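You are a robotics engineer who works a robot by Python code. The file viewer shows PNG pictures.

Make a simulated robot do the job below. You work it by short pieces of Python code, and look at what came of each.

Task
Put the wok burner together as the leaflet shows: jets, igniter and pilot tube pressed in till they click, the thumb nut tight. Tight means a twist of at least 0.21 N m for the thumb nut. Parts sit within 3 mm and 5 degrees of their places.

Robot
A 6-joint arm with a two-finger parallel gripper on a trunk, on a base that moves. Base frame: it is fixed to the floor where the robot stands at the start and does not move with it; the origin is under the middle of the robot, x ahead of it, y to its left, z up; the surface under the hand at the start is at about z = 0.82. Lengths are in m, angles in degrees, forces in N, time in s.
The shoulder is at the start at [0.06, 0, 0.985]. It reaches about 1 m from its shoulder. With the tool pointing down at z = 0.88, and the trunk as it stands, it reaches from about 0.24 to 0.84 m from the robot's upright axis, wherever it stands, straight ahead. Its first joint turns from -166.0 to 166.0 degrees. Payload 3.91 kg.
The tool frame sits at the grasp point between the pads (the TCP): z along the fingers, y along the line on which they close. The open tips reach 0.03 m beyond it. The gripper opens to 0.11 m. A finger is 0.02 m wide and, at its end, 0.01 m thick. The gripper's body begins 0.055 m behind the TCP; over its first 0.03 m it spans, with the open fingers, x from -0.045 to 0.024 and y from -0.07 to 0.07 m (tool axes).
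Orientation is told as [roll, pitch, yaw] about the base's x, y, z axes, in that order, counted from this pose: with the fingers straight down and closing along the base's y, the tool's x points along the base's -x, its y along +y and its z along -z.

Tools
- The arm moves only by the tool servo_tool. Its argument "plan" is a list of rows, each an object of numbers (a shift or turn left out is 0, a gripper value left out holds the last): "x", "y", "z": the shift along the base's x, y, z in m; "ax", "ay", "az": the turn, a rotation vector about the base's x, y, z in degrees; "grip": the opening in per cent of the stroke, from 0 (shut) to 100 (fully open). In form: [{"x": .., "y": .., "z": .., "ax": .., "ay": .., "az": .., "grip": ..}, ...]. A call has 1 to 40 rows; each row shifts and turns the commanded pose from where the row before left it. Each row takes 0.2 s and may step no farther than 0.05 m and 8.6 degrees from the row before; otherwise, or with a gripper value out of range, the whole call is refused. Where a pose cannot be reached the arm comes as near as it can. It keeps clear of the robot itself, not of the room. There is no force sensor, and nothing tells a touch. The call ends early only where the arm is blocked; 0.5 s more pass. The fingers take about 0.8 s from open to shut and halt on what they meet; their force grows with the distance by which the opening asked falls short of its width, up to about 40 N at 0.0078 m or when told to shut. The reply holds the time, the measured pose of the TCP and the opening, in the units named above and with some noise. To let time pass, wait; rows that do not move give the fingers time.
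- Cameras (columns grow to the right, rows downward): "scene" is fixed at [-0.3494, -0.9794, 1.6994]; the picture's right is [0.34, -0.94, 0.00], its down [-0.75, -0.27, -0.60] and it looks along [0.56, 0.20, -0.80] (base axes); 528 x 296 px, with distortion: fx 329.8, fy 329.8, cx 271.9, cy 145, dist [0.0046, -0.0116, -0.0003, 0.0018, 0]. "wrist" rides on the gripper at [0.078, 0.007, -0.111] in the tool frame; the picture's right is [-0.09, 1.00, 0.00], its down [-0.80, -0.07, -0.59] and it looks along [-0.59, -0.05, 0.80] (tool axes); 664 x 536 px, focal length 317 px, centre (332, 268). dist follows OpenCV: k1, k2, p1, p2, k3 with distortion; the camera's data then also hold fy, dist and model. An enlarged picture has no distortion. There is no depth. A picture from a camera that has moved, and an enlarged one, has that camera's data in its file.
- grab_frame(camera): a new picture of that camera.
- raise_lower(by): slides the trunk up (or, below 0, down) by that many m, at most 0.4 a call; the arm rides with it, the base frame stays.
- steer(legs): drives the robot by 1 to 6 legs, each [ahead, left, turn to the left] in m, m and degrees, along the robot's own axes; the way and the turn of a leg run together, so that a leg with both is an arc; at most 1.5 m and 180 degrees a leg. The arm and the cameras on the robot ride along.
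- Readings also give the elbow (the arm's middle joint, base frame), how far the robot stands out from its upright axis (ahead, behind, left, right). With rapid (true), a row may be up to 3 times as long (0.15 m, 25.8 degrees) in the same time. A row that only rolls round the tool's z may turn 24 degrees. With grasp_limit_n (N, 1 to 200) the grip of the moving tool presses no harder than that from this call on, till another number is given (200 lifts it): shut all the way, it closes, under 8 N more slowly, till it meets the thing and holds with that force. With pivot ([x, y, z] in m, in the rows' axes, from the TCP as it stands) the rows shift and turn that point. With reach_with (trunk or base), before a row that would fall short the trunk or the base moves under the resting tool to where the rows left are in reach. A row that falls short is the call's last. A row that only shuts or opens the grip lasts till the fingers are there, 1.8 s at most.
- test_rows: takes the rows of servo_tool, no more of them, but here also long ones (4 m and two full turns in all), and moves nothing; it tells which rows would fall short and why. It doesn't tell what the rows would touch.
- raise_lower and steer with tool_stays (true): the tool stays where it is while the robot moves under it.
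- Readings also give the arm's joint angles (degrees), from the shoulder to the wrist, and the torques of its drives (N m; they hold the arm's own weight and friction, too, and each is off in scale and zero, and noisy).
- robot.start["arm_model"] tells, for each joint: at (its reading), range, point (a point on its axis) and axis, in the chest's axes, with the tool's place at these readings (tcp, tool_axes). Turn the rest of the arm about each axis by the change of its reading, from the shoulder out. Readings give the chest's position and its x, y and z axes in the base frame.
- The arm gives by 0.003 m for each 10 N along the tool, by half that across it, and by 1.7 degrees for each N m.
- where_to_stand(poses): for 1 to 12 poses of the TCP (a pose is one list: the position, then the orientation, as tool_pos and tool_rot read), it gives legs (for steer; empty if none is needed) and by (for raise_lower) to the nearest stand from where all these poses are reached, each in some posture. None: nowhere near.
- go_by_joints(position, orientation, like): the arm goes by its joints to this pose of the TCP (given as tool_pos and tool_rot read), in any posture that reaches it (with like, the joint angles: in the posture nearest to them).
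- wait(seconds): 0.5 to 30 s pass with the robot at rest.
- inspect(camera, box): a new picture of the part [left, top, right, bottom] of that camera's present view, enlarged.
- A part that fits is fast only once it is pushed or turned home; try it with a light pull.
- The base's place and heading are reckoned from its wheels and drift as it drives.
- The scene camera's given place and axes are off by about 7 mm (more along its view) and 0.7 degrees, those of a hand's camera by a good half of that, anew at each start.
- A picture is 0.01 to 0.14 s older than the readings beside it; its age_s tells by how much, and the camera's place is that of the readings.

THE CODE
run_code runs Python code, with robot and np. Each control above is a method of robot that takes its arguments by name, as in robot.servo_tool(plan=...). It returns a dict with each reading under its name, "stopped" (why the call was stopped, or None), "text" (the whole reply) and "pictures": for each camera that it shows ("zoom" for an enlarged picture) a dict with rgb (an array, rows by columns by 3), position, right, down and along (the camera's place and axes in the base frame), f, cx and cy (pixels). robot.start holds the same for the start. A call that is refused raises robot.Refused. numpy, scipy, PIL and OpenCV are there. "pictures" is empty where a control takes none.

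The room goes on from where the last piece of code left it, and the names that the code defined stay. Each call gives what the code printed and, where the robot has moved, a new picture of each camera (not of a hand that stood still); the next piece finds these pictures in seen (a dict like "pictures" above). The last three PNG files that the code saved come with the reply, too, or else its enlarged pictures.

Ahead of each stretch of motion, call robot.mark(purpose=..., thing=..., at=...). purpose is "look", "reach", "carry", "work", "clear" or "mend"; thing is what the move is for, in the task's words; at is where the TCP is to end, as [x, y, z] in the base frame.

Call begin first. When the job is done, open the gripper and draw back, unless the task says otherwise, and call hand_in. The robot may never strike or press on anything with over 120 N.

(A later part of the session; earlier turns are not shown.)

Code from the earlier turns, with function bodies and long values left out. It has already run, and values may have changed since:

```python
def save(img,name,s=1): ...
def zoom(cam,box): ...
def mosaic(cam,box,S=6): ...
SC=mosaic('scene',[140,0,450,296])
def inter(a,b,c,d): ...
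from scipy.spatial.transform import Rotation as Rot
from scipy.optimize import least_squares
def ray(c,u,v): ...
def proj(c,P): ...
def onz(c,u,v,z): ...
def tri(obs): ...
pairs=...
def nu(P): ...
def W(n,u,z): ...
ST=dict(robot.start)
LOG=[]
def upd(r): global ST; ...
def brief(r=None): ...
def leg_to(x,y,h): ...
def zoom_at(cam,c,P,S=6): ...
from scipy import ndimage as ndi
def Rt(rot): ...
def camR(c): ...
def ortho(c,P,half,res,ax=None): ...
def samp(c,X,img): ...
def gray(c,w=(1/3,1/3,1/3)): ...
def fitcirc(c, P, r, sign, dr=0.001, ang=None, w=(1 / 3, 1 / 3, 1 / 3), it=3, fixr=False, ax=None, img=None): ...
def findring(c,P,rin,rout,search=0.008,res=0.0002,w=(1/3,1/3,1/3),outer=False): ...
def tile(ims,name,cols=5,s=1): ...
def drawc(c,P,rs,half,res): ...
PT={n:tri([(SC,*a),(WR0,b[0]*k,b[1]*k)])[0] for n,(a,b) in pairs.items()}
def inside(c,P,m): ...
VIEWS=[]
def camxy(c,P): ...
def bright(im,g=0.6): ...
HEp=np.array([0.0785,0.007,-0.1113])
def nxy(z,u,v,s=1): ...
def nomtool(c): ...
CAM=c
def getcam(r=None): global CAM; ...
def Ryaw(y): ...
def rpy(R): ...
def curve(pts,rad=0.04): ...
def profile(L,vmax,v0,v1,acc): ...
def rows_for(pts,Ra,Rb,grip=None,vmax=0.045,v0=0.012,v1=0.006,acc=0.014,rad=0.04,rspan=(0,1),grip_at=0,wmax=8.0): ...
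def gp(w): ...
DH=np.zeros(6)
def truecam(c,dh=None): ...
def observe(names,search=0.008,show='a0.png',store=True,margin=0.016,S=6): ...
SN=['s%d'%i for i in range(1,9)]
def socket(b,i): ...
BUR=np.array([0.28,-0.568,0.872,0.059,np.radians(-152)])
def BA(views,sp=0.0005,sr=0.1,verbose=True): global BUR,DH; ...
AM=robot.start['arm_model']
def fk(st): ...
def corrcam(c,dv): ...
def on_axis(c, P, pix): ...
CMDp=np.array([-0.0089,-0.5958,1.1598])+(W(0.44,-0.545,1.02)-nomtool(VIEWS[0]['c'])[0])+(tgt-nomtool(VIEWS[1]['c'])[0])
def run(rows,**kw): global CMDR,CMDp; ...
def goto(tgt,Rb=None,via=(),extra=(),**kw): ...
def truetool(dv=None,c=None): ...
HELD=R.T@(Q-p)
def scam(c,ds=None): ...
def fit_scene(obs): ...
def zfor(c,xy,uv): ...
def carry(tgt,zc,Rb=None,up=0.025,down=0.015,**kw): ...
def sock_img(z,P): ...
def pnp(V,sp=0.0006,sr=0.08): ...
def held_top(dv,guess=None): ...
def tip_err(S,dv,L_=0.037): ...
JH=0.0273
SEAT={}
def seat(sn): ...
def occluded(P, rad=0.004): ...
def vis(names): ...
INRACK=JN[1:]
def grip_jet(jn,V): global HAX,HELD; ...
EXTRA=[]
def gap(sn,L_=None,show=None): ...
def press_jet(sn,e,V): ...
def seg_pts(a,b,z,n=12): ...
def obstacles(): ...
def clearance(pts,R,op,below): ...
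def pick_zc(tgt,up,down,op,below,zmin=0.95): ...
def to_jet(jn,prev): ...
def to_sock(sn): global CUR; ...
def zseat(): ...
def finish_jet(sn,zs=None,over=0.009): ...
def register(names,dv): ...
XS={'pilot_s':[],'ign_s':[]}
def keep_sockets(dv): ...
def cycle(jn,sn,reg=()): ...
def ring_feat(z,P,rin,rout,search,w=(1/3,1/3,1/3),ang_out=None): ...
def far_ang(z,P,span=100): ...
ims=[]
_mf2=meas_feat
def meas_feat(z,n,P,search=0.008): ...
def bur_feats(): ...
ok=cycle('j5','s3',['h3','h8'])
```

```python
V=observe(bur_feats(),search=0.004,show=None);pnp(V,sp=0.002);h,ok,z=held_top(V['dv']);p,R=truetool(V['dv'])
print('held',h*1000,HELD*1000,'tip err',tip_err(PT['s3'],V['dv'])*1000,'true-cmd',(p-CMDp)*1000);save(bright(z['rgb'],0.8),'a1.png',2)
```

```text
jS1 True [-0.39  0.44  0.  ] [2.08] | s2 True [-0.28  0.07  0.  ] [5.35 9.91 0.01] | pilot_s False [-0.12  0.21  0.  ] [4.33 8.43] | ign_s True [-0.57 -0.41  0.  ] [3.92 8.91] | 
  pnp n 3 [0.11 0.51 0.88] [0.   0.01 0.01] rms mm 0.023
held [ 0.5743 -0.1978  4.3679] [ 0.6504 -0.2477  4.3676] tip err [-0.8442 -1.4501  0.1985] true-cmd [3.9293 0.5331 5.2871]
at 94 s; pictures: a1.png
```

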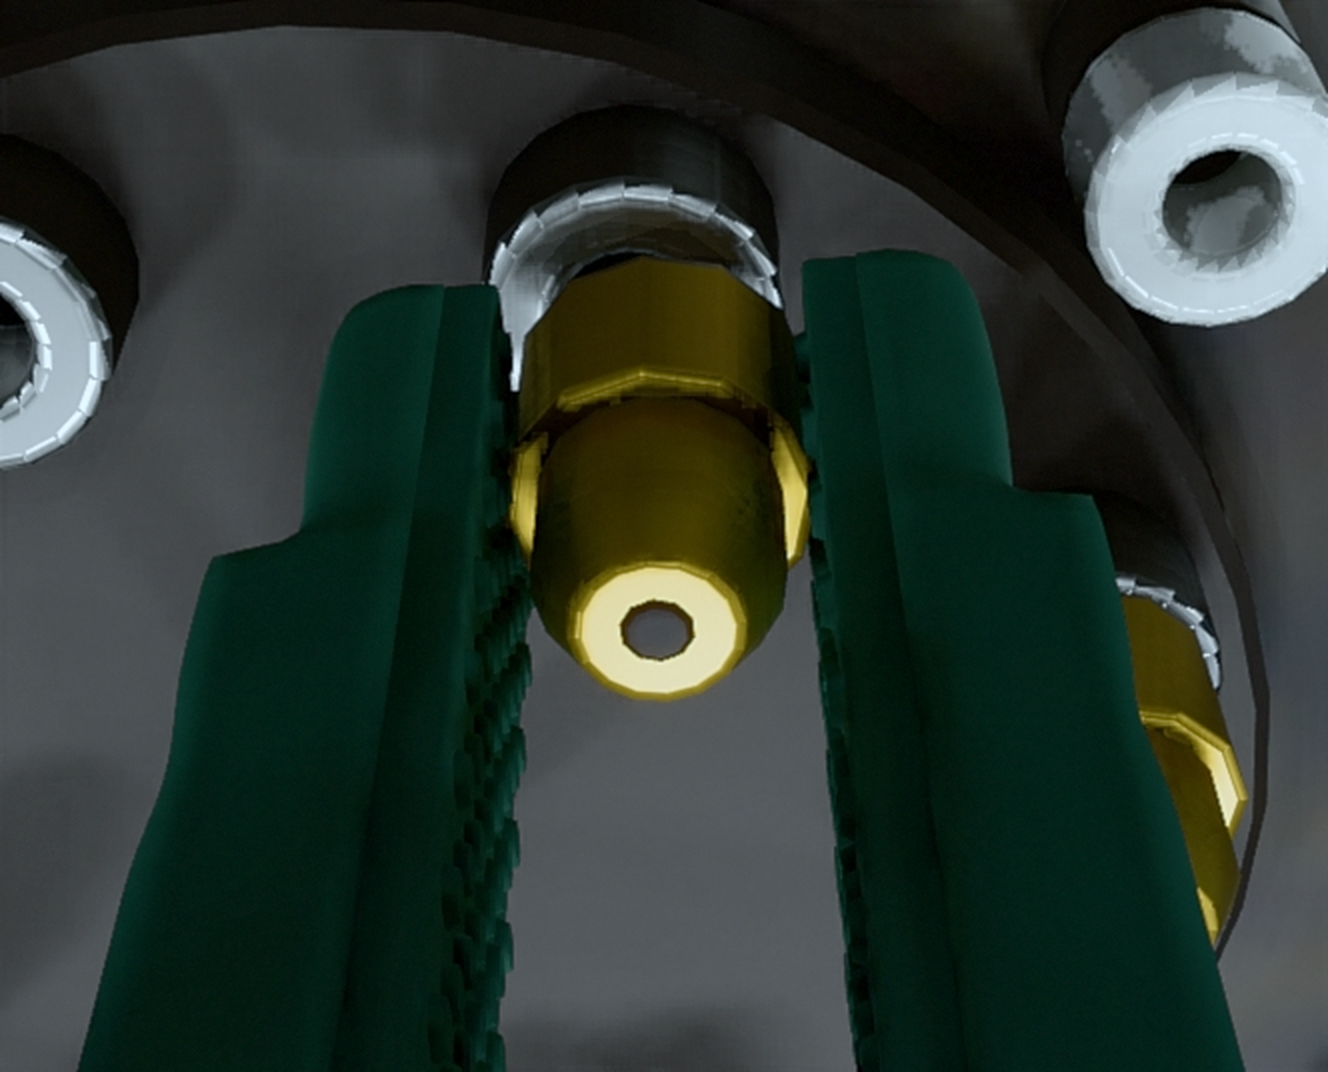

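```python
e=tip_err(PT['s3'],V['dv'])
robot.mark(purpose='mend',thing='jet',at=(CMDp+[e[0],e[1],0.008]).tolist())
run([dict(z=0.0065),dict(x=float(e[0]),y=float(e[1]),z=0.002),dict()])
V=observe(bur_feats(),search=0.004,show=None);pnp(V);e=tip_err(PT['s3'],V['dv']);p,R=truetool(V['dv']);print(e*1000,(p-CMDp)*1000)
def press_jet(sn,e,V,tol=0.0012):
    while np.hypot(e[0],e[1])>tol:
        run([dict(x=float(e[0]),y=float(e[1]),z=float(min(0,e[2]+0.0025)*0.6)),dict(z=float(min(0,e[2]+0.0025)*0.4))])
        V=observe(bur_feats(),search=0.004,show=None);pnp(V);e=tip_err(PT[sn],V['dv']);print('  tip err',e*1000)
    p,R=truetool(V['dv']);off=p[2]-CMDp[2];zs=CMDp[2]+e[2]-0.0097
    robot.mark(purpose='work',thing='jet',at=[CMDp[0]+e[0],CMDp[1]+e[1],zs])
    D=zs+0.004-CMDp[2];a=min(0,e[2]*0.35)
    run([dict(x=float(e[0]),y=float(e[1]),z=float(a)),dict(z=float(a)),dict(z=float((D-2*a)/2)),dict(z=float((D-2*a)/2))])
    lag=(nomtool(CAM)[0][2]+ST['tool_pos'][2])/2-CMDp[2]-off
    print('  lag',round(lag*1000,1))
    if lag>0.003: print('BLOCKED');return False
    return finish_jet(sn,zs)
print(press_jet('s3',e,V))
```

```text
[3 rows t=95.4] cmd [ 0.2568 -0.5154  0.9047] meas-cmd [2.9 0.4 1.4] [ 2.5 -0.4 -0.9] rot [-0.    0.03 -0.12] open 0.0173 tau [0.54, -15.26, -0.85, -5.73, -0.5, -0.06, -0.13]
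jS1 True [ 0.31 -1.92  0.  ] [2.12] | s2 True [ 0.16 -1.    0.  ] [ 5.45 10.08  0.02] | pilot_s True [-0.18 -1.35  0.  ] [4.41 8.59] | ign_s True [ 0.53 -0.25  0.  ] [3.97 9.04] | 
  pnp n 4 [ 0.22  0.05 -1.59] [ 0.04 -0.02 -0.03] rms mm 0.031
[ 0.9213  0.0552 -2.8287] [ 3.1542  0.4765 -0.1877]
[4 rows t=96.6] cmd [ 0.2577 -0.5153  0.8961] meas-cmd [4.2 0.7 0.6] [3.5 0.1 0.5] rot [ 0.01  0.09 -0.09] open 0.0173 tau [0.38, -15.84, -0.51, -4.22, -0.36, 0.19, -0.17]
  lag 0.7
[3 rows t=97.3] cmd [ 0.2577 -0.5153  0.883 ] meas-cmd [ 3.6 -0.3  8.6] [ 3.5 -0.3  8.9] rot [-0.12 -0.13 -0.17] open 0.0173 tau [-1.71, -5.74, -0.56, 1.16, 1.69, 0.21, -0.17]
jS1 True [ 0.41 -0.32  0.  ] [2.1] | s2 True [ 0.45 -0.31  0.  ] [5.39 9.94 0.02] | pilot_s False [ 0.43 -0.29  0.  ] [4.34 8.47] | ign_s True [ 0.4 -0.4  0. ] [3.95 8.95] | 
  pnp n 3 [-0.45  0.39  0.09] [0.   0.   0.01] rms mm 0.018
  held change [-0.2   0.21  0.  ] True gap [-0.31  0.39  0.33]
[2 rows t=98.1] cmd [ 0.2577 -0.5153  0.8941] meas-cmd [ 2.6  0.2 -1.7] [ 4.2  0.7 -0.9] rot [-0.31 -0.27 -0.17] open 0.0173 tau [-1.93, -16.3, -0.8, -2.13, 0.34, 1.3, -0.05]
jS1 True [-0.46  0.06  0.  ] [2.09] | s2 True [-0.37 -0.18  0.  ] [5.36 9.91 0.04] | pilot_s False [-0.27 -0.08  0.  ] [4.33 8.46] | ign_s True [-0.66 -0.55  0.  ] [3.93 8.91] | 
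  pnp n 3 [0.26 0.63 0.65] [ 0.01  0.   -0.  ] rms mm 0.032
  held change [-0.22  0.22  0.  ] True gap [-0.2  -0.28 -1.15]
CAME FREE 1.48
False
at 98 s; pictures: scene, wrist, a1.png
```

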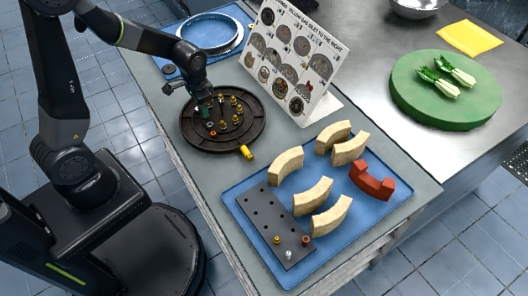

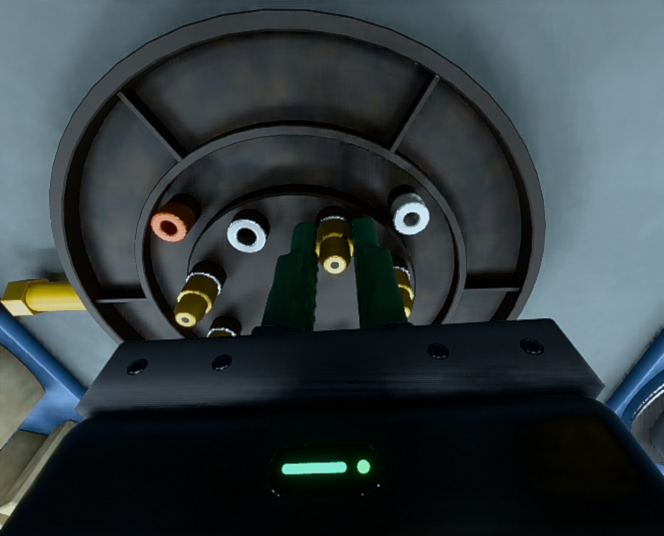

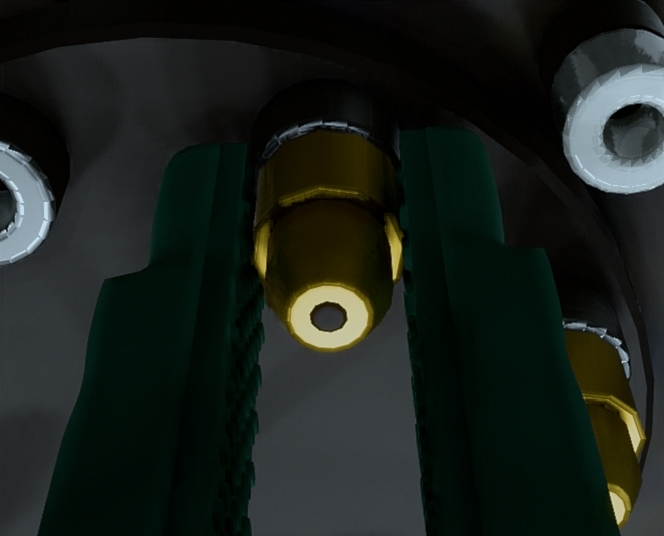

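```python
def jac(st,tip=0.035):
    q=np.array(st['joint angles'])-np.array(AM['at']);R=np.eye(3);t=np.zeros(3);A=[];C=np.array(st['chest axes']).T
    for i in range(7):
        ax=np.array(AM['axis'][i])
        if np.linalg.norm(ax)<0.5: A.append((np.zeros(3),np.zeros(3)));continue
        ax=ax/np.linalg.norm(ax);pi=np.array(AM['point'][i]);A.append((R@ax,R@pi+t))
        Ri=Rot.from_rotvec(ax*np.radians(q[i])).as_matrix();t=t+R@(pi-Ri@pi);R=R@Ri
    p=R@(np.array(AM['tcp'])+tip*np.array(AM['tool_axes'][2]))+t
    return np.array([np.r_[C@np.cross(a,p-o),C@a] for a,o in A])
def force(st,tau0,tip=0.035):
    J=jac(st,tip)[:,:3];w=1/np.array([0.5,0.8,1e3,0.5,0.15,0.15,1e3]);d=np.array(st['joint torques'])-tau0
    return np.linalg.lstsq(J*w[:,None],-d*w,rcond=None)[0]   # force of the world on the tool
TAU0=np.array([0.1,-16.0,-0.6,-5.3,-0.58,0.0,-0.1])
for s in LOG[-6:]: print(s['clock'],force(s,TAU0).round(1))
print()
for i,s in enumerate(LOG):
    if i>3 and s['opening']<0.02 and s['tool_pos'][2]<0.9 and s['tool_pos'][0]>0.2 and s['clock']<90:
        j=max(k_ for k_ in range(i) if LOG[k_]['tool_pos'][2]>0.9035)
        t0=np.array(LOG[j]['joint torques']);t0[0]=0.1;t0[4]=-0.6;t0[5]=0;print(s['clock'],force(s,t0).round(1),end=' | ')
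```

```text
93.0 [-0.1 -0.2 -0.5]
94.0 [ 0.3  0.7 18.6]
95.4 [-0.4  0.3  1. ]
96.6 [ 0.8 -0.6  1.4]
97.3 [-1.2 -5.3 26. ]
98.1 [ 3.3 -6.7 -1.5]

19.3 [ 1.7  3.5 10. ] | 19.9 [ 0.2  3.8 19.7] | 20.5 [ 3.5  3.1 -3.7] | 30.2 [-0.6 -0.3  0. ] | 31.1 [-3.7  2.8 21.8] | 31.7 [-1.6 -1.1 -5.5] | 43.1 [-1.1  0.6 -1.6] | 44.0 [-1.1  0.3 14.6] | 44.9 [-0.9 -0.6  0.3] | 46.7 [-1.5 -1.6  0.4] | 47.5 [-3.3 -0.4 21.3] | 48.1 [ 0.7 -1.  -7.1] | 58.8 [ 0.5 -0.3 -0.4] | 59.6 [ 0.9  1.1 20.1] | 60.2 [ 2.2 -0.3 -8.9] | 71.4 [-0.6  0.8 -0.7] | 72.2 [-0.4  2.8 25.5] | 72.8 [ 1.3 -0.7 -4.4] | 83.0 [-0.1  0.2  1.4] | 83.8 [ 0.8  1.4 20.1] | 84.5 [ 2.  -0.2 -6.3] |
at 98 s; pictures: none, as the robot has not moved
```

```python
robot.mark(purpose='mend',thing='jet',at=(CMDp+[0,0,0.011]).tolist())
run([dict(x=0.0002,y=-0.0008,z=0.003),dict(z=0.005),dict(z=0.0035)])
TAU0=np.array(ST['joint torques']);TAU0[[0,4,5]]=[0.1,-0.58,0]
V=observe(bur_feats(),search=0.004,show=None);pnp(V);h,ok,z=held_top(V['dv']);print(h*1000,HELD*1000);save(bright(z['rgb'],0.8),'a1.png',2)
e=tip_err(PT['s3'],V['dv']);p,R=truetool(V['dv']);print(e*1000,(p-CMDp)*1000)
```

```text
[3 rows t=98.9] cmd [ 0.2579 -0.5161  0.9056] meas-cmd [ 2.2  2.  -1.1] [ 2.2  2.2 -1.2] rot [ 0.19  0.07 -0.14] open 0.0173 tau [0.29, -16.14, -0.27, -5.41, -0.55, 0.09, -0.14]
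jS1 True [ 0.14 -0.87  0.  ] [2.1] | s2 True [ 0.08 -0.41  0.  ] [ 5.41 10.01  0.02] | pilot_s True [-0.12 -0.56  0.  ] [4.37 8.54] | ign_s True [ 0.34 -0.04  0.  ] [3.96 9.01] | 
  pnp n 4 [ 0.1  -0.07 -0.83] [ 0.01 -0.    0.01] rms mm 0.014
[ 0.4372 -0.0082  4.3674] [ 0.6504 -0.2477  4.3676]
[ 0.6738 -0.7897 -2.0723] [ 2.321   1.9488 -1.899 ]
at 99 s; pictures: scene, wrist, a1.png
```

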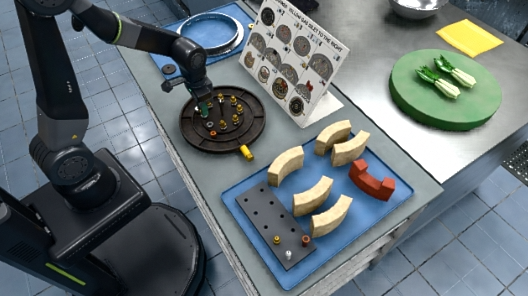

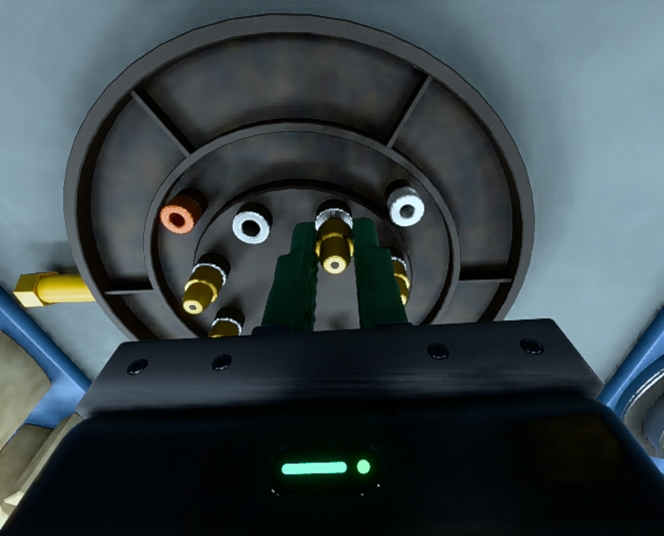

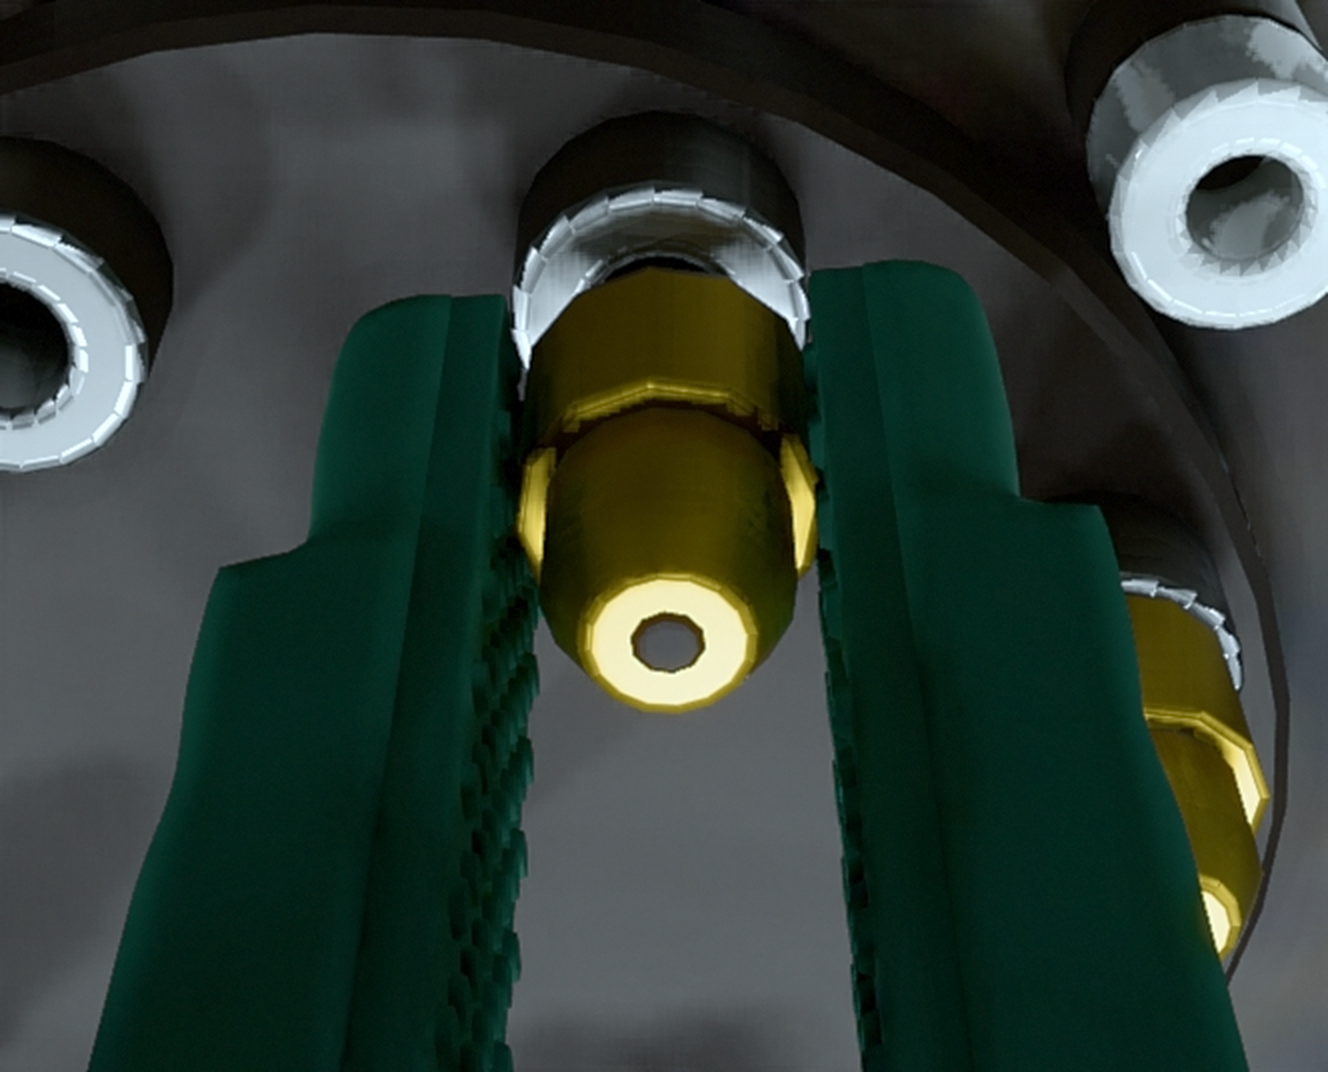

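```python
def relax(F,th=2.0,k_=6700.):
    f=np.array(F[:2]);n_=np.linalg.norm(f)
    return np.zeros(2) if n_<th else np.clip(f/k_,-0.0012,0.0012)
def finish_jet(sn,zs=None,over=0.009):
    F=force(ST,TAU0);d=relax(F,1.5);print('  F',F.round(1))
    zs=zseat()(sn);D=zs-over-CMDp[2]
    run([dict(x=float(d[0]),y=float(d[1]),z=float(D*0.4)),dict(z=float(D*0.35)),dict(z=float(D*0.25))])
    F=force(ST,TAU0);print('  F',F.round(1));e1,p1=gap(sn)
    if abs(e1[2])>0.0006: print('NOT HOME');return False
    d=relax(F,3.5)*0.8;D=p1[2]+0.0023-CMDp[2]
    run([dict(x=float(d[0]),y=float(d[1]),z=float(D*0.65)),dict(z=float(D*0.35))])
    F=force(ST,TAU0);print('  F',F.round(1));e2,p2=gap(sn)
    ok=abs(p2[2]-p1[2])<0.0004 and abs(e2[2])<0.0006
    print('HOLDS' if ok else 'CAME FREE',round((p2[2]-p1[2])*1000,2))
    if ok: seat(sn)
    return ok
_pj=press_jet
def press_jet(sn,e,V,tol=0.0012):
    global TAU0
    TAU0=np.array(ST['joint torques']);TAU0[[0,4,5]]=[0.1,-0.58,0];return _pj(sn,e,V,tol)
HELD=h.copy();HAX=np.array([0,0,1.]);e=tip_err(PT['s3'],V['dv']);print(e*1000)
print(press_jet('s3',e,V))
```

```text
[ 0.4045 -1.0023 -2.0725]
[4 rows t=99.9] cmd [ 0.2583 -0.5171  0.8979] meas-cmd [ 2.4  1.9 -0.8] [ 1.6  2.1 -0.2] rot [ 0.15 -0.01 -0.08] open 0.0173 tau [0.0, -15.23, -0.77, -4.89, -0.67, 0.33, -0.03]
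  lag 1.4
  F [ 1.3 -0.   0.5]
[3 rows t=100.7] cmd [ 0.2583 -0.5171  0.883 ] meas-cmd [2.1 1.9 8.7] [3.  0.9 8.5] rot [ 0.03 -0.16 -0.16] open 0.0173 tau [0.87, -6.31, -0.4, -0.25, 0.17, -0.47, -0.18]
  F [-0.7  2.8 25.8]
jS1 True [-0.38  0.25  0.  ] [2.1] | s2 True [-0.32  0.36  0.  ] [5.41 9.95 0.01] | pilot_s False [-0.38  0.37  0.  ] [4.35 8.49] | ign_s True [-0.29  0.3   0.  ] [3.95 8.96] | 
  pnp n 3 [ 0.34 -0.33 -0.06] [0.   0.01 0.02] rms mm 0.024
  held change [ 0.1   0.01 -0.  ] True gap [-0.22  0.45  0.38]
[2 rows t=101.5] cmd [ 0.2583 -0.5171  0.8939] meas-cmd [ 3.5  1.  -0.1] [ 2.9  0.8 -1. ] rot [ 0.29  0.17 -0.09] open 0.0173 tau [0.27, -16.35, -0.56, -6.09, -0.72, -0.37, -0.17]
  F [-1.2  1.1  0.2]
jS1 True [ 0.84 -0.24  0.  ] [2.09] | s2 True [ 0.79 -0.19  0.  ] [5.39 9.94 0.02] | pilot_s False [ 0.78 -0.25  0.  ] [4.35 8.49] | ign_s True [ 0.69 -0.13  0.  ] [3.94 8.96] | 
  pnp n 3 [-0.76  0.14 -0.01] [ 0.02 -0.01 -0.04] rms mm 0.018
  held change [0.1  0.01 0.  ] True gap [-0.28  0.74 -1.8 ]
CAME FREE 2.17
False
at 102 s; pictures: scene, wrist, a1.png
```

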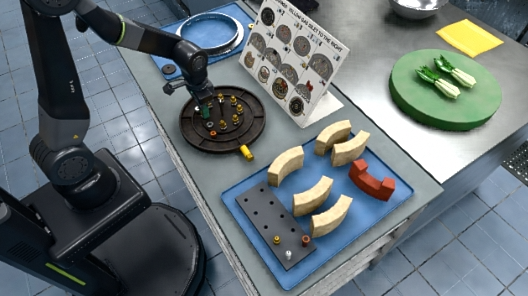

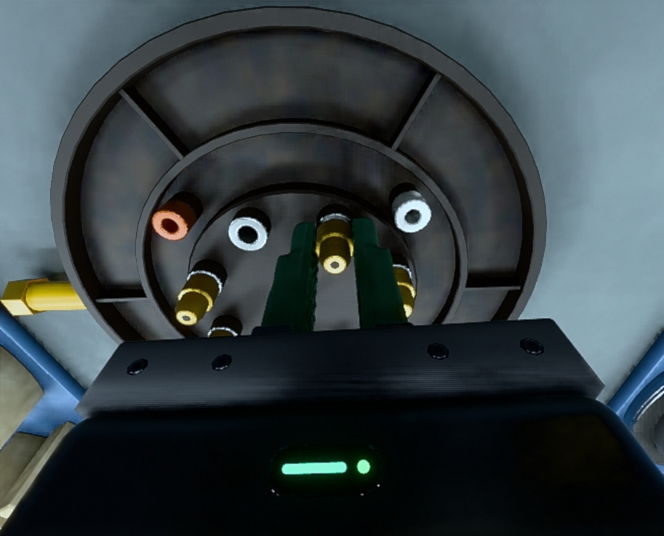

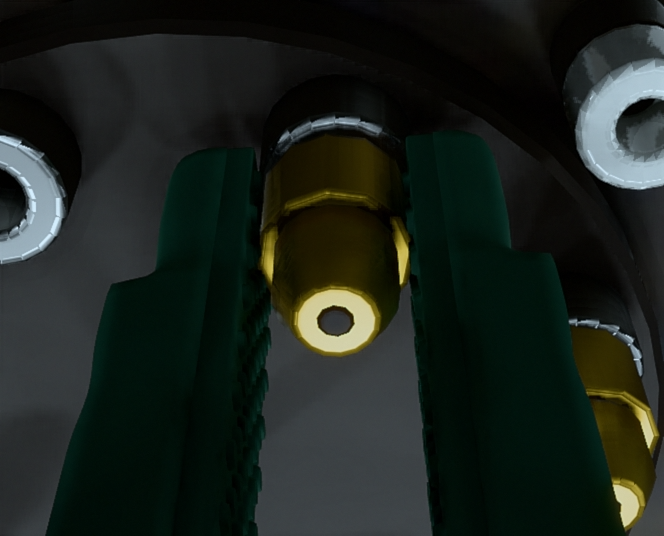

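```python
robot.mark(purpose='mend',thing='jet',at=(CMDp+[0,0,0.018]).tolist())
run([dict(z=0.006),dict(z=0.008),dict(z=0.004)])
V=observe(bur_feats(),search=0.004,show=None);pnp(V);h,ok,z=held_top(V['dv']);print(h*1000,HELD*1000)
e=tip_err(PT['s3'],V['dv']);p,R=truetool(V['dv']);print(e*1000,(p-CMDp)*1000)
TAU0=np.array(ST['joint torques']);TAU0[[0,4,5]]=[0.1,-0.58,0]
run([dict(x=float(e[0]),y=float(e[1]),z=float((e[2]+0.0025)*0.6)),dict(z=float((e[2]+0.0025)*0.4))])
V=observe(bur_feats(),search=0.004,show=None);pnp(V);e=tip_err(PT['s3'],V['dv']);print('  tip err',e*1000)
finish_jet.__defaults__=(None,0.012)
print(press_jet('s3',e,V))
```

```text
[3 rows t=102.4] cmd [ 0.2583 -0.5171  0.9119] meas-cmd [ 1.   0.1 -0.8] [ 0.1  0.1 -0.6] rot [ 0.06 -0.05 -0.13] open 0.0173 tau [-0.04, -15.79, -0.28, -5.65, -0.54, 0.09, -0.1]
jS1 True [-0.14 -1.5   0.  ] [2.09] | s2 True [-0.14 -1.33  0.  ] [5.38 9.98 0.01] | pilot_s True [-0.18 -1.39  0.  ] [4.36 8.51] | ign_s True [-0.16 -1.27  0.  ] [3.94 8.97] | 
  pnp n 4 [ 0.2   1.22 -0.18] [ 0.02 -0.   -0.01] rms mm 0.02
[0.5342 0.0009 4.3674] [ 0.4372 -0.0082  4.3674]
[ 1.0835  0.7314 -9.2595] [ 1.1552  1.3015 -0.9631]
[2 rows t=103.2] cmd [ 0.2594 -0.5164  0.9051] meas-cmd [ 1.8  1.3 -2.1] [ 1.7  1.8 -1. ] rot [ 0.15  0.04 -0.17] open 0.0173 tau [-0.34, -15.77, -0.57, -5.43, -0.54, -0.03, -0.04]
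jS1 True [-0.46  0.    0.  ] [2.09] | s2 True [-0.45  0.17  0.  ] [5.38 9.98 0.01] | pilot_s False [-0.53  0.12  0.  ] [4.36 8.5 ] | ign_s True [-0.37  0.22  0.  ] [3.94 8.97] | 
  pnp n 3 [ 0.48 -0.25 -0.2 ] [ 0.   -0.    0.01] rms mm 0.019
  tip err [-1.0323  0.2103 -1.1739]
[4 rows t=104.4] cmd [ 0.2584 -0.5162  0.8982] meas-cmd [ 1.5  1.2 -1.6] [ 2.5 -0.3  0.3] rot [ 0.1   0.1  -0.12] open 0.0173 tau [0.22, -15.16, -0.54, -4.37, -0.34, 0.33, -0.14]
  lag 1.6
  F [ 1.1 -0.9  1.4]
[3 rows t=105.2] cmd [ 0.2584 -0.5162  0.88  ] meas-cmd [ 1.8 -1.4 11.7] [ 2.1 -1.1 12.2] rot [-0.36 -0.33 -0.16] open 0.0173 tau [-0.03, -1.85, -0.64, 4.56, 0.95, 0.56, -0.16]
  F [ 2.6 -0.3 35.1]
jS1 True [-0.38 -2.87  0.  ] [2.11] | s2 True [-0.44 -2.6   0.  ] [5.4  9.97 0.04] | pilot_s True [-0.53 -2.72  0.  ] [4.36 8.52] | ign_s True [-0.51 -2.51  0.  ] [3.95 8.95] | 
  pnp n 4 [ 0.54  2.46 -0.22] [ 0.03 -0.02 -0.03] rms mm 0.035
  held change [ 0.    0.02 -0.  ] True gap [-0.34  0.24  0.52]
[2 rows t=106.0] cmd [ 0.2584 -0.5162  0.8937] meas-cmd [ 1.4  0.  -0.9] [ 2.   0.4 -0.3] rot [ 0.12 -0.03 -0.19] open 0.0173 tau [0.46, -15.4, -0.47, -4.0, -0.43, 0.43, -0.12]
  F [ 1.8 -0.6  1.2]
jS1 True [-0.48 -1.27  0.  ] [2.1] | s2 True [-0.46 -1.09  0.  ] [5.39 9.96 0.02] | pilot_s True [-0.56 -1.13  0.  ] [4.36 8.51] | ign_s True [-0.35 -1.08  0.  ] [3.96 8.97] | 
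  pnp n 4 [ 0.51  1.01 -0.22] [-0.    0.01  0.03] rms mm 0.019
  held change [0.01 0.02 0.  ] True gap [ 0.29  0.04 -0.64]
CAME FREE 1.16
False
at 106 s; pictures: scene, wrist, a1.png
```

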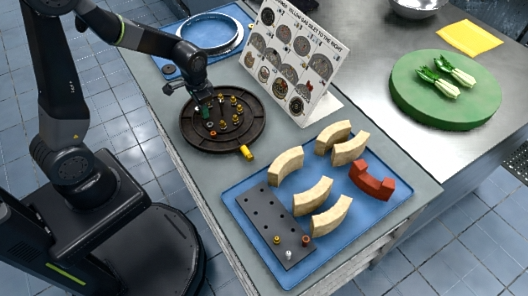

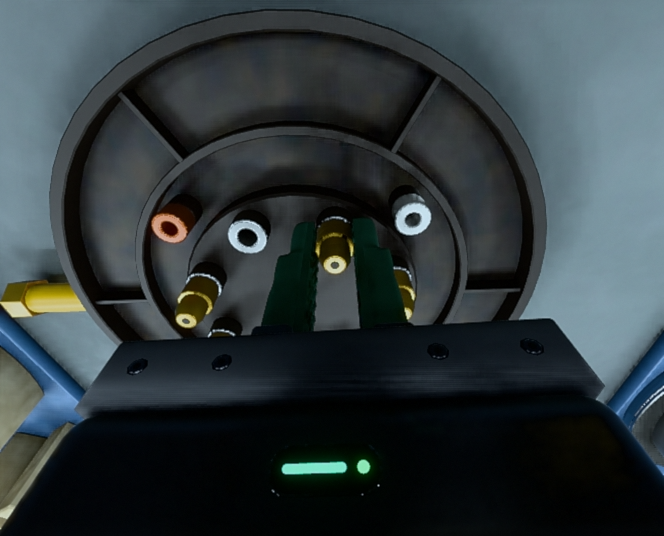

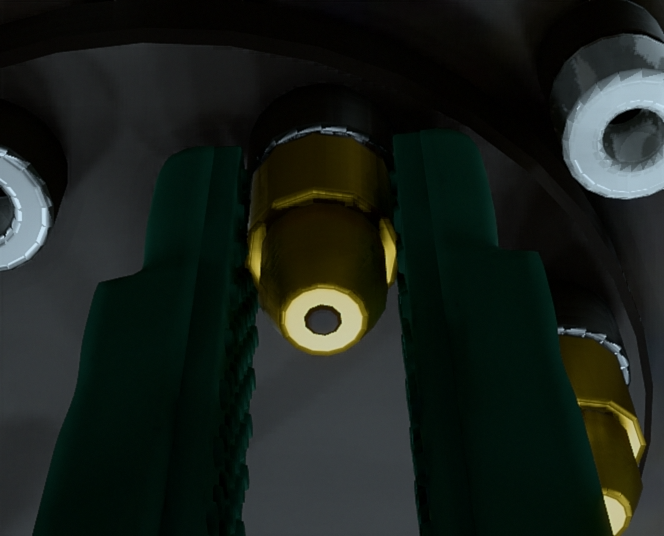

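```python
robot.mark(purpose='mend',thing='jet',at=(CMDp+[0,0,0.002]).tolist())
run([dict(grip=gp(0.024)),dict(x=0.0002,z=0.002),dict(grip=0)])
V=observe(bur_feats(),search=0.004,show=None);pnp(V);p,R=truetool(V['dv'])
h,ok,z=held_top(V['dv'],R.T@(PT['s3']+[0,0,JH]-p));print('held',h*1000,ok,(p+R@h-PT['s3'])*1000,'true-cmd',(p-CMDp)*1000,force(ST,TAU0));save(bright(z['rgb'],0.8),'a1.png',2)
```

```text
[3 rows t=107.5] cmd [ 0.2586 -0.5162  0.8957] meas-cmd [1.9 1.5 0.7] [ 2.2  0.9 -1. ] rot [ 0.18  0.03 -0.23] open 0.0173 tau [-0.01, -15.94, -0.47, -4.82, -0.56, -0.01, -0.06]
jS1 True [ 0.25 -1.05  0.  ] [2.11] | s2 True [ 0.23 -0.42  0.  ] [ 5.42 10.03  0.03] | pilot_s True [-0.06 -0.6   0.  ] [4.38 8.55] | ign_s True [ 0.64 -0.01  0.  ] [3.97 9.02] | 
  pnp n 4 [-0.   -0.16 -1.04] [-0.    0.01  0.04] rms mm 0.024
held [-0.5043 -0.1271  7.7693] True [ 0.5977 -0.47   27.3   ] true-cmd [ 1.9484  1.3177 -0.3824] [ 0.1662 -0.096   0.6459]
at 108 s; pictures: scene, wrist, a1.png
```

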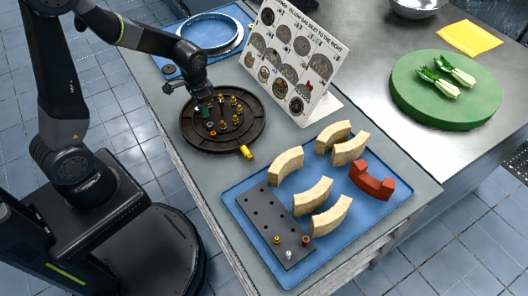

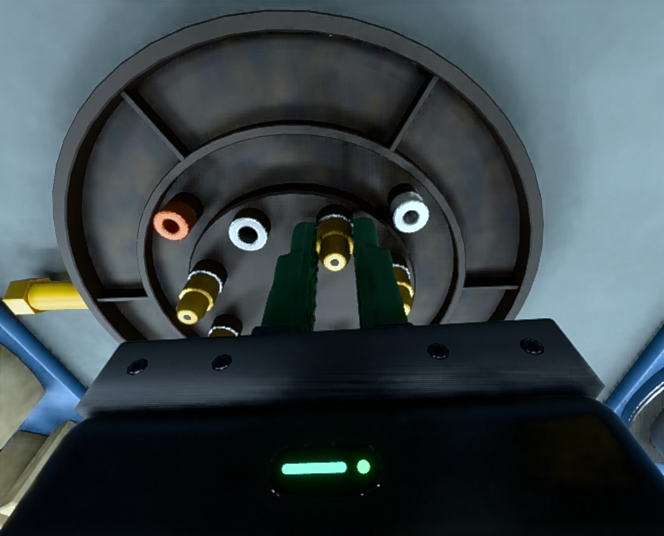

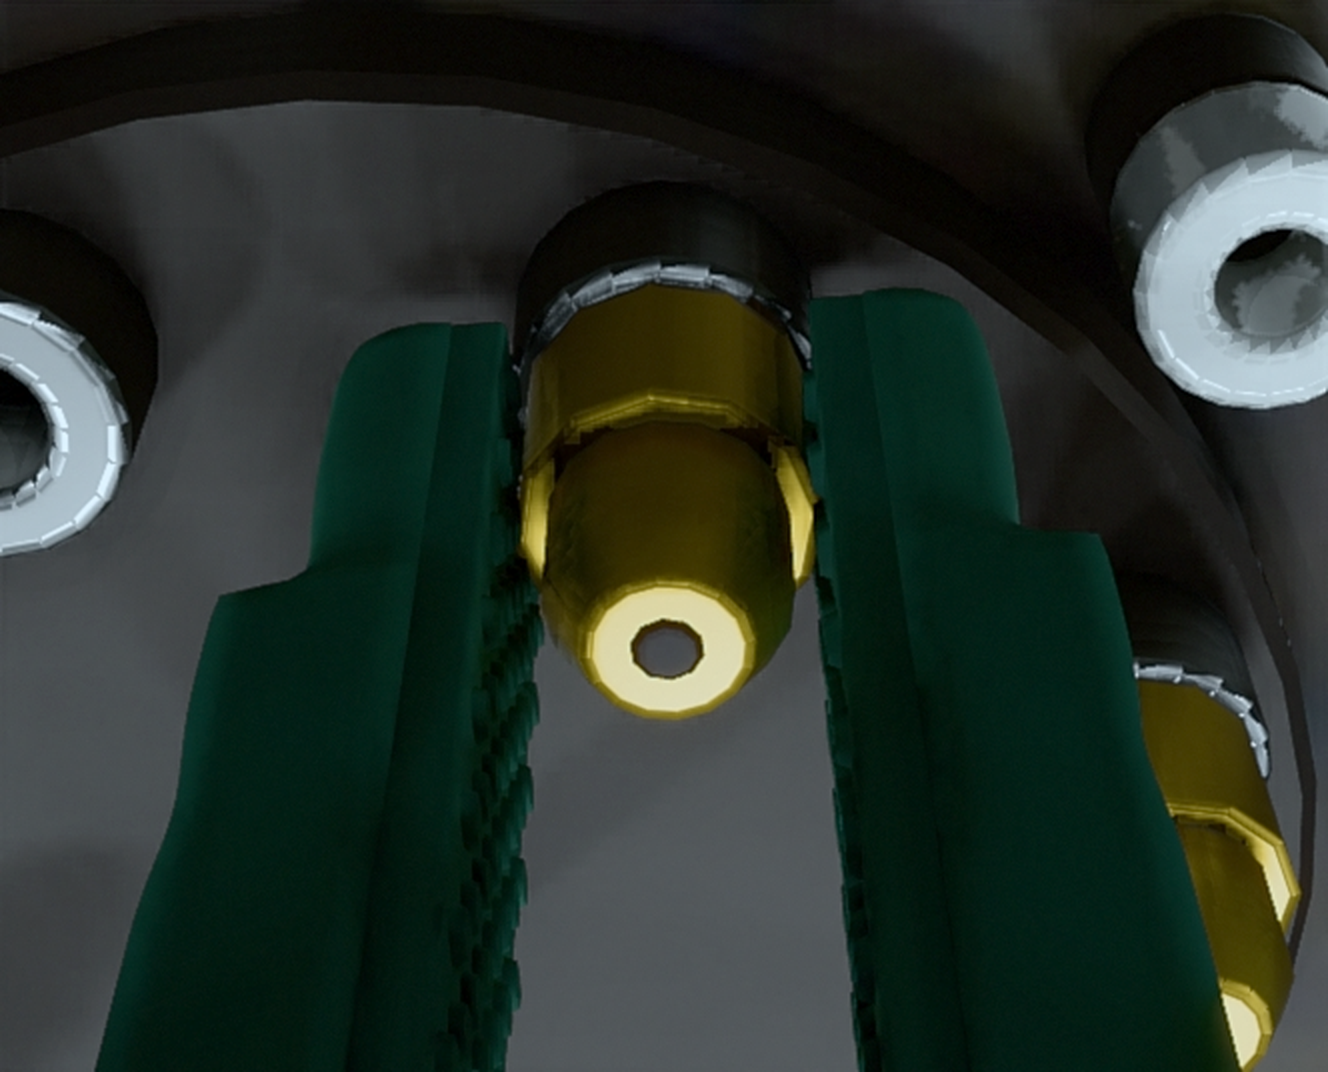

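```python
cpos=HEp+DH[:3]
s_=least_squares(lambda t:(p+R@(cpos+(h-cpos)*t[0])-PT['s3'])[:2],[1.],x_scale=0.01).x[0];HELD=cpos+(h-cpos)*s_;print(HELD*1000,(p+R@HELD-PT['s3'])*1000)
robot.mark(purpose='work',thing='jet',at=(CMDp-[0,0,0.001]).tolist())
finish_jet.__defaults__=(None,0.009)
print(finish_jet('s3'))
```

```text
[ 0.2551 -0.0655  6.6843] [ 0.0308  0.0346 28.3869]
  F [ 0.2 -0.1  0.6]
[3 rows t=108.4] cmd [ 0.2586 -0.5162  0.8853] meas-cmd [1.3 0.7 8.7] [ 1.8 -0.4  8. ] rot [ 0.01 -0.02 -0.17] open 0.0173 tau [-0.09, -7.91, -0.89, -1.59, 0.33, -0.55, -0.05]
  F [-2.   0.8 20.9]
jS1 True [-0.56 -0.89  0.  ] [2.1] | s2 True [-0.61 -0.6   0.  ] [5.39 9.97 0.03] | pilot_s True [-0.73 -0.74  0.  ] [4.37 8.52] | ign_s True [-0.57 -0.45  0.  ] [3.95 8.97] | 
  pnp n 4 [ 0.72  0.39 -0.37] [ 0.02 -0.01 -0.01] rms mm 0.023
  held change [-0.35  0.06  0.  ] True gap [-0.45  0.36  0.63]
NOT HOME
False
at 108 s; pictures: scene, wrist, a1.png
```

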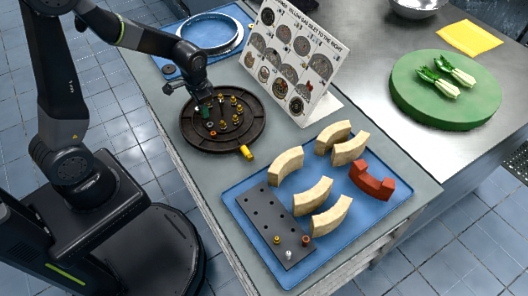

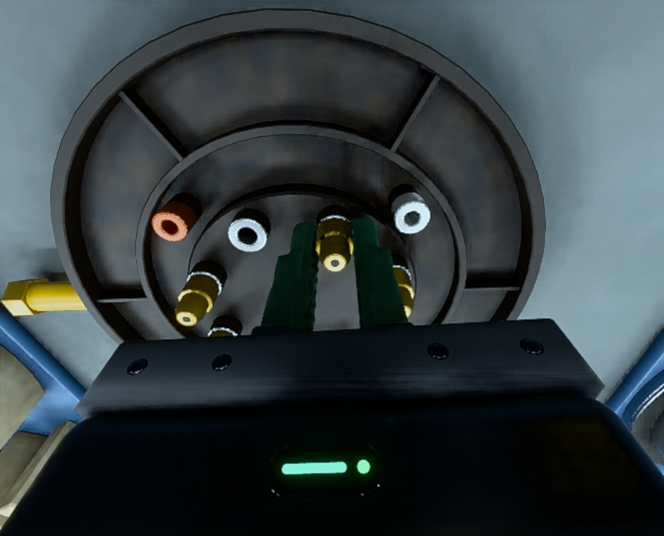

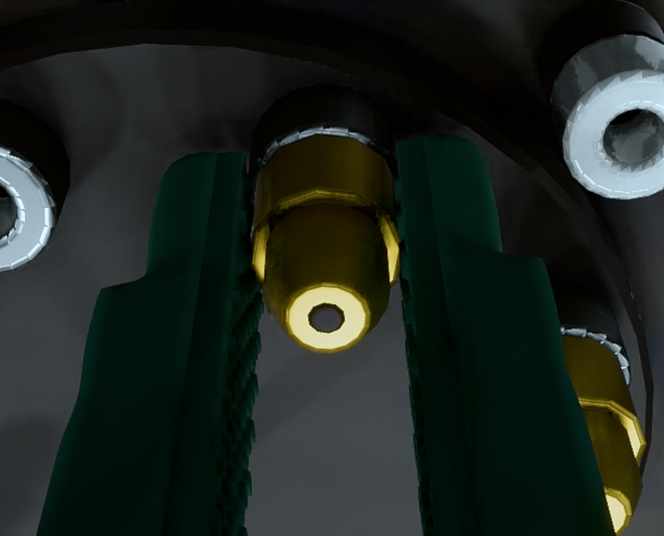

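```python
def pull(sn,p1,amt=0.0025):
    d=relax(force(ST,TAU0),3.5)*0.8;D=p1[2]+amt-CMDp[2]
    run([dict(x=float(d[0]),y=float(d[1]),z=float(D*0.65)),dict(z=float(D*0.35))])
    F=force(ST,TAU0);print('  F',F.round(1));e2,p2=gap(sn)
    ok=abs(p2[2]-p1[2])<0.0004;print('HOLDS' if ok else 'CAME FREE',round((p2[2]-p1[2])*1000,2));return ok
p1,_=truetool(VIEWS[-1]['dv']);ok=pull('s3',p1)
```

```text
[2 rows t=109.0] cmd [ 0.2586 -0.5162  0.8961] meas-cmd [ 1.3  0.7 -2.2] [ 1.8 -0.4 -2.8] rot [ 0.07  0.08 -0.2 ] open 0.0173 tau [0.32, -19.16, -0.47, -7.64, -0.87, -0.26, -0.16]
  F [-1.   0.2 -7.4]
jS1 True [-0.58 -0.95  0.  ] [2.11] | s2 True [-0.68 -0.6   0.  ] [ 5.41 10.    0.01] | pilot_s True [-0.81 -0.77  0.  ] [4.37 8.53] | ign_s True [-0.59 -0.41  0.  ] [3.95 8.98] | 
  pnp n 4 [ 0.8   0.33 -0.47] [ 0.02 -0.02 -0.02] rms mm 0.025
  held change [-0.44  0.06 -0.  ] True gap [-0.53  0.43  0.79]
HOLDS -0.16
at 109 s; pictures: scene, wrist, a1.png
```

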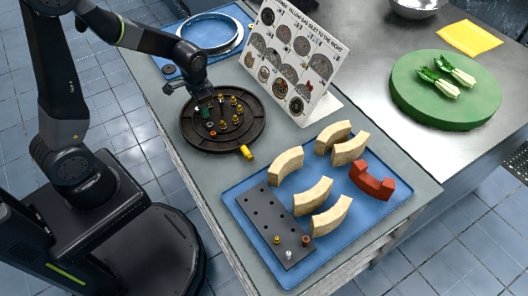

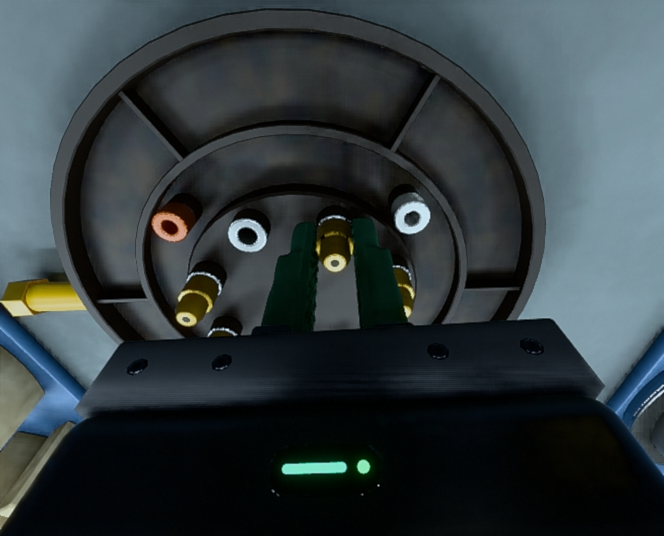

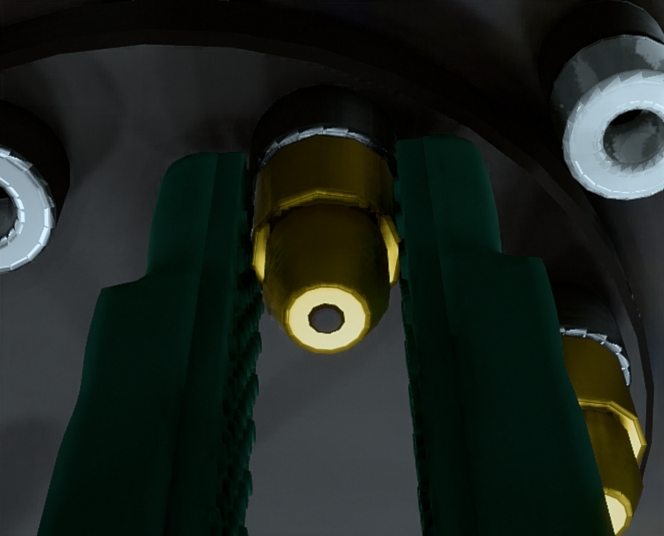

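```python
seat('s3')
def grip_jet(jn,V):
    global HELD,HAX
    p,R=truetool(V['dv']);d=PT[jn]-p;dz=float(np.clip(d[2]+0.0068,-0.003,0.003));dz=dz if abs(dz)>0.0007 else 0.
    rows=([dict(x=float(d[0]),y=float(d[1]),z=dz)] if np.hypot(d[0],d[1])>0.0005 or dz else [])+[dict(grip=0)]
    run(rows);INRACK.remove(jn)
    V=observe(vis(INRACK+EXTRA),search=0.004,show=None);pnp(V);p,R=truetool(V['dv'])
    h,ok,z=held_top(V['dv'],R.T@(PT[jn]-p));print('held',h*1000,ok,'shift at grip',(p+R@h-PT[jn])*1000)
    assert ok and 0.016<ST['opening']<0.0185
    HELD=h;HAX=R.T@np.array([0,0,-1.]);save(z['rgb'],'a1.png');return V
BIAS_R=np.array([0.0006,0.001,-0.0018]);BIAS_S=np.array([0.002,0.001,-0.0004])
print(cycle('j7','s2',['h5','h8']))
```

```text
[2 rows t=110.0] cmd [ 0.2586 -0.5162  0.8941] meas-cmd [ 3.2 -0.1 -0.3] [ 3.2 -0.4  1.7] rot [ 0.12  0.06 -0.12] open 0.0316 tau [-0.08, -16.23, -0.85, -5.13, -0.46, 0.04, -0.09]
zc 0.95
[17 rows t=114.3] cmd [-0.0612 -0.8853  0.871 ] meas-cmd [ 3.2 -0.2 -0.1] [ 4.6 -0.1  0.1] rot [ 0.08  0.11 -0.25] open 0.0316 tau [-0.11, -25.35, -0.58, -6.92, -0.69, -0.07, -0.05]
j7 True [ 0.99 -0.19  0.  ] [2.1] | h2 True [ 1.1  -0.22  0.  ] [5.54] | h4 True [ 1.11 -0.23  0.  ] [5.6] | h3 True [ 1.   -0.17  0.  ] [5.57] | 
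  pnp n 4 [-0.91  0.15 -0.11] [0.02 0.01 0.03] rms mm 0.02
jet in tool [ 1.9395 -0.1446  7.3887] true-cmd [ 2.2468 -0.0702 -0.1923]
reg h5 True [ 0.14 -0.02  0.  ] [5.59]
reg h8 True [ 0.18 -0.15  0.  ] [5.58]
[2 rows t=115.2] cmd [-0.0629 -0.8842  0.871 ] meas-cmd [ 3.9  0.5 -0.1] [ 3.3 -0.3  0.1] rot [ 0.18  0.09 -0.14] open 0.0172 tau [-0.02, -24.88, -0.52, -6.84, -0.67, -0.01, -0.12]
h1 True [1.49 0.41 0.  ] [5.54] | h2 True [1.64 0.48 0.  ] [5.52] | h4 True [1.67 0.45 0.  ] [5.59] | h3 True [1.54 0.41 0.  ] [5.58] | h5 True [1.59 0.34 0.  ] [5.59] | 
  pnp n 5 [-1.52 -0.36 -0.12] [ 0.02  0.02 -0.04] rms mm 0.026
held [-0.0448 -0.0538  7.4096] True shift at grip [0.1668 0.163  0.    ]
zc 0.958
[16 rows t=119.3] cmd [ 0.2288 -0.551   0.9106] meas-cmd [ 2.6 -0.1  0.5] [ 2.9 -0.5  1.1] rot [ 0.2   0.12 -0.19] open 0.0172 tau [0.32, -15.53, -0.41, -5.57, -0.51, -0.09, -0.06]
jS3 True [ 0.09 -0.31  0.  ] [2.1] | jS4 True [ 0.37 -0.32  0.  ] [2.1] | pilot_s True [-0.4  -0.54  0.  ] [4.37 8.57] | ign_s True [-0.09 -0.13  0.  ] [3.96 9.01] | 
  pnp n 4 [ 0.5   0.19 -0.76] [-0.   -0.01  0.01] rms mm 0.049
held change [-0.0625  0.006  -0.0002] True tip err [-1.0513  0.7134 -5.631 ] true-cmd [ 3.1386  0.1307 -0.2685]
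[2 rows t=120.0] cmd [ 0.2278 -0.5503  0.9075] meas-cmd [ 2.3 -0.9 -2. ] [ 1.3 -0.8 -1.4] rot [ 0.2   0.18 -0.14] open 0.0172 tau [-0.15, -15.64, -0.79, -5.85, -0.54, -0.01, -0.05]
jS3 True [ 0.04 -0.88  0.  ] [2.07] | jS4 True [-0.31 -0.9   0.  ] [2.08] | pilot_s False [ 0.43 -0.62  0.  ] [4.37 8.5 ] | ign_s True [-0.24 -1.09  0.  ] [3.92 8.91] | 
  pnp n 3 [-0.25  0.96  0.4 ] [ 0.05 -0.04 -0.01] rms mm 0.062
  tip err [ 1.0904  0.0603 -1.1296]
[4 rows t=121.3] cmd [ 0.2289 -0.5502  0.9006] meas-cmd [ 1.2 -0.  -1.7] [ 1.3 -0.2 -0. ] rot [ 0.15 -0.   -0.16] open 0.0172 tau [0.28, -15.54, -0.49, -4.71, -0.38, 0.37, -0.04]
  lag 0.8
  F [ 1.2 -1.2  0. ]
[3 rows t=122.2] cmd [ 0.229  -0.5504  0.886 ] meas-cmd [ 1.7 -1.1  7.7] [ 3.1 -0.7  8.3] rot [ 0.02 -0.12 -0.21] open 0.0175 tau [0.2, -8.04, -0.32, 0.4, 0.45, 0.09, -0.13]
  F [ 0.8 -0.3 21.1]
jS3 True [-0.56 -1.24  0.  ] [2.08] | jS4 True [-0.79 -1.31  0.  ] [2.09] | pilot_s False [-0.37 -0.95  0.  ] [4.39 8.47] | ign_s True [-0.77 -1.39  0.  ] [3.92 8.93] | 
  pnp n 3 [0.34 1.33 0.35] [ 0.02 -0.02 -0.  ] rms mm 0.048
  held change [-0.46  0.06  0.  ] True gap [-0.7   0.37  0.95]
NOT HOME
False
at 122 s; pictures: scene, wrist, a2.png, a0.png, a1.png
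```

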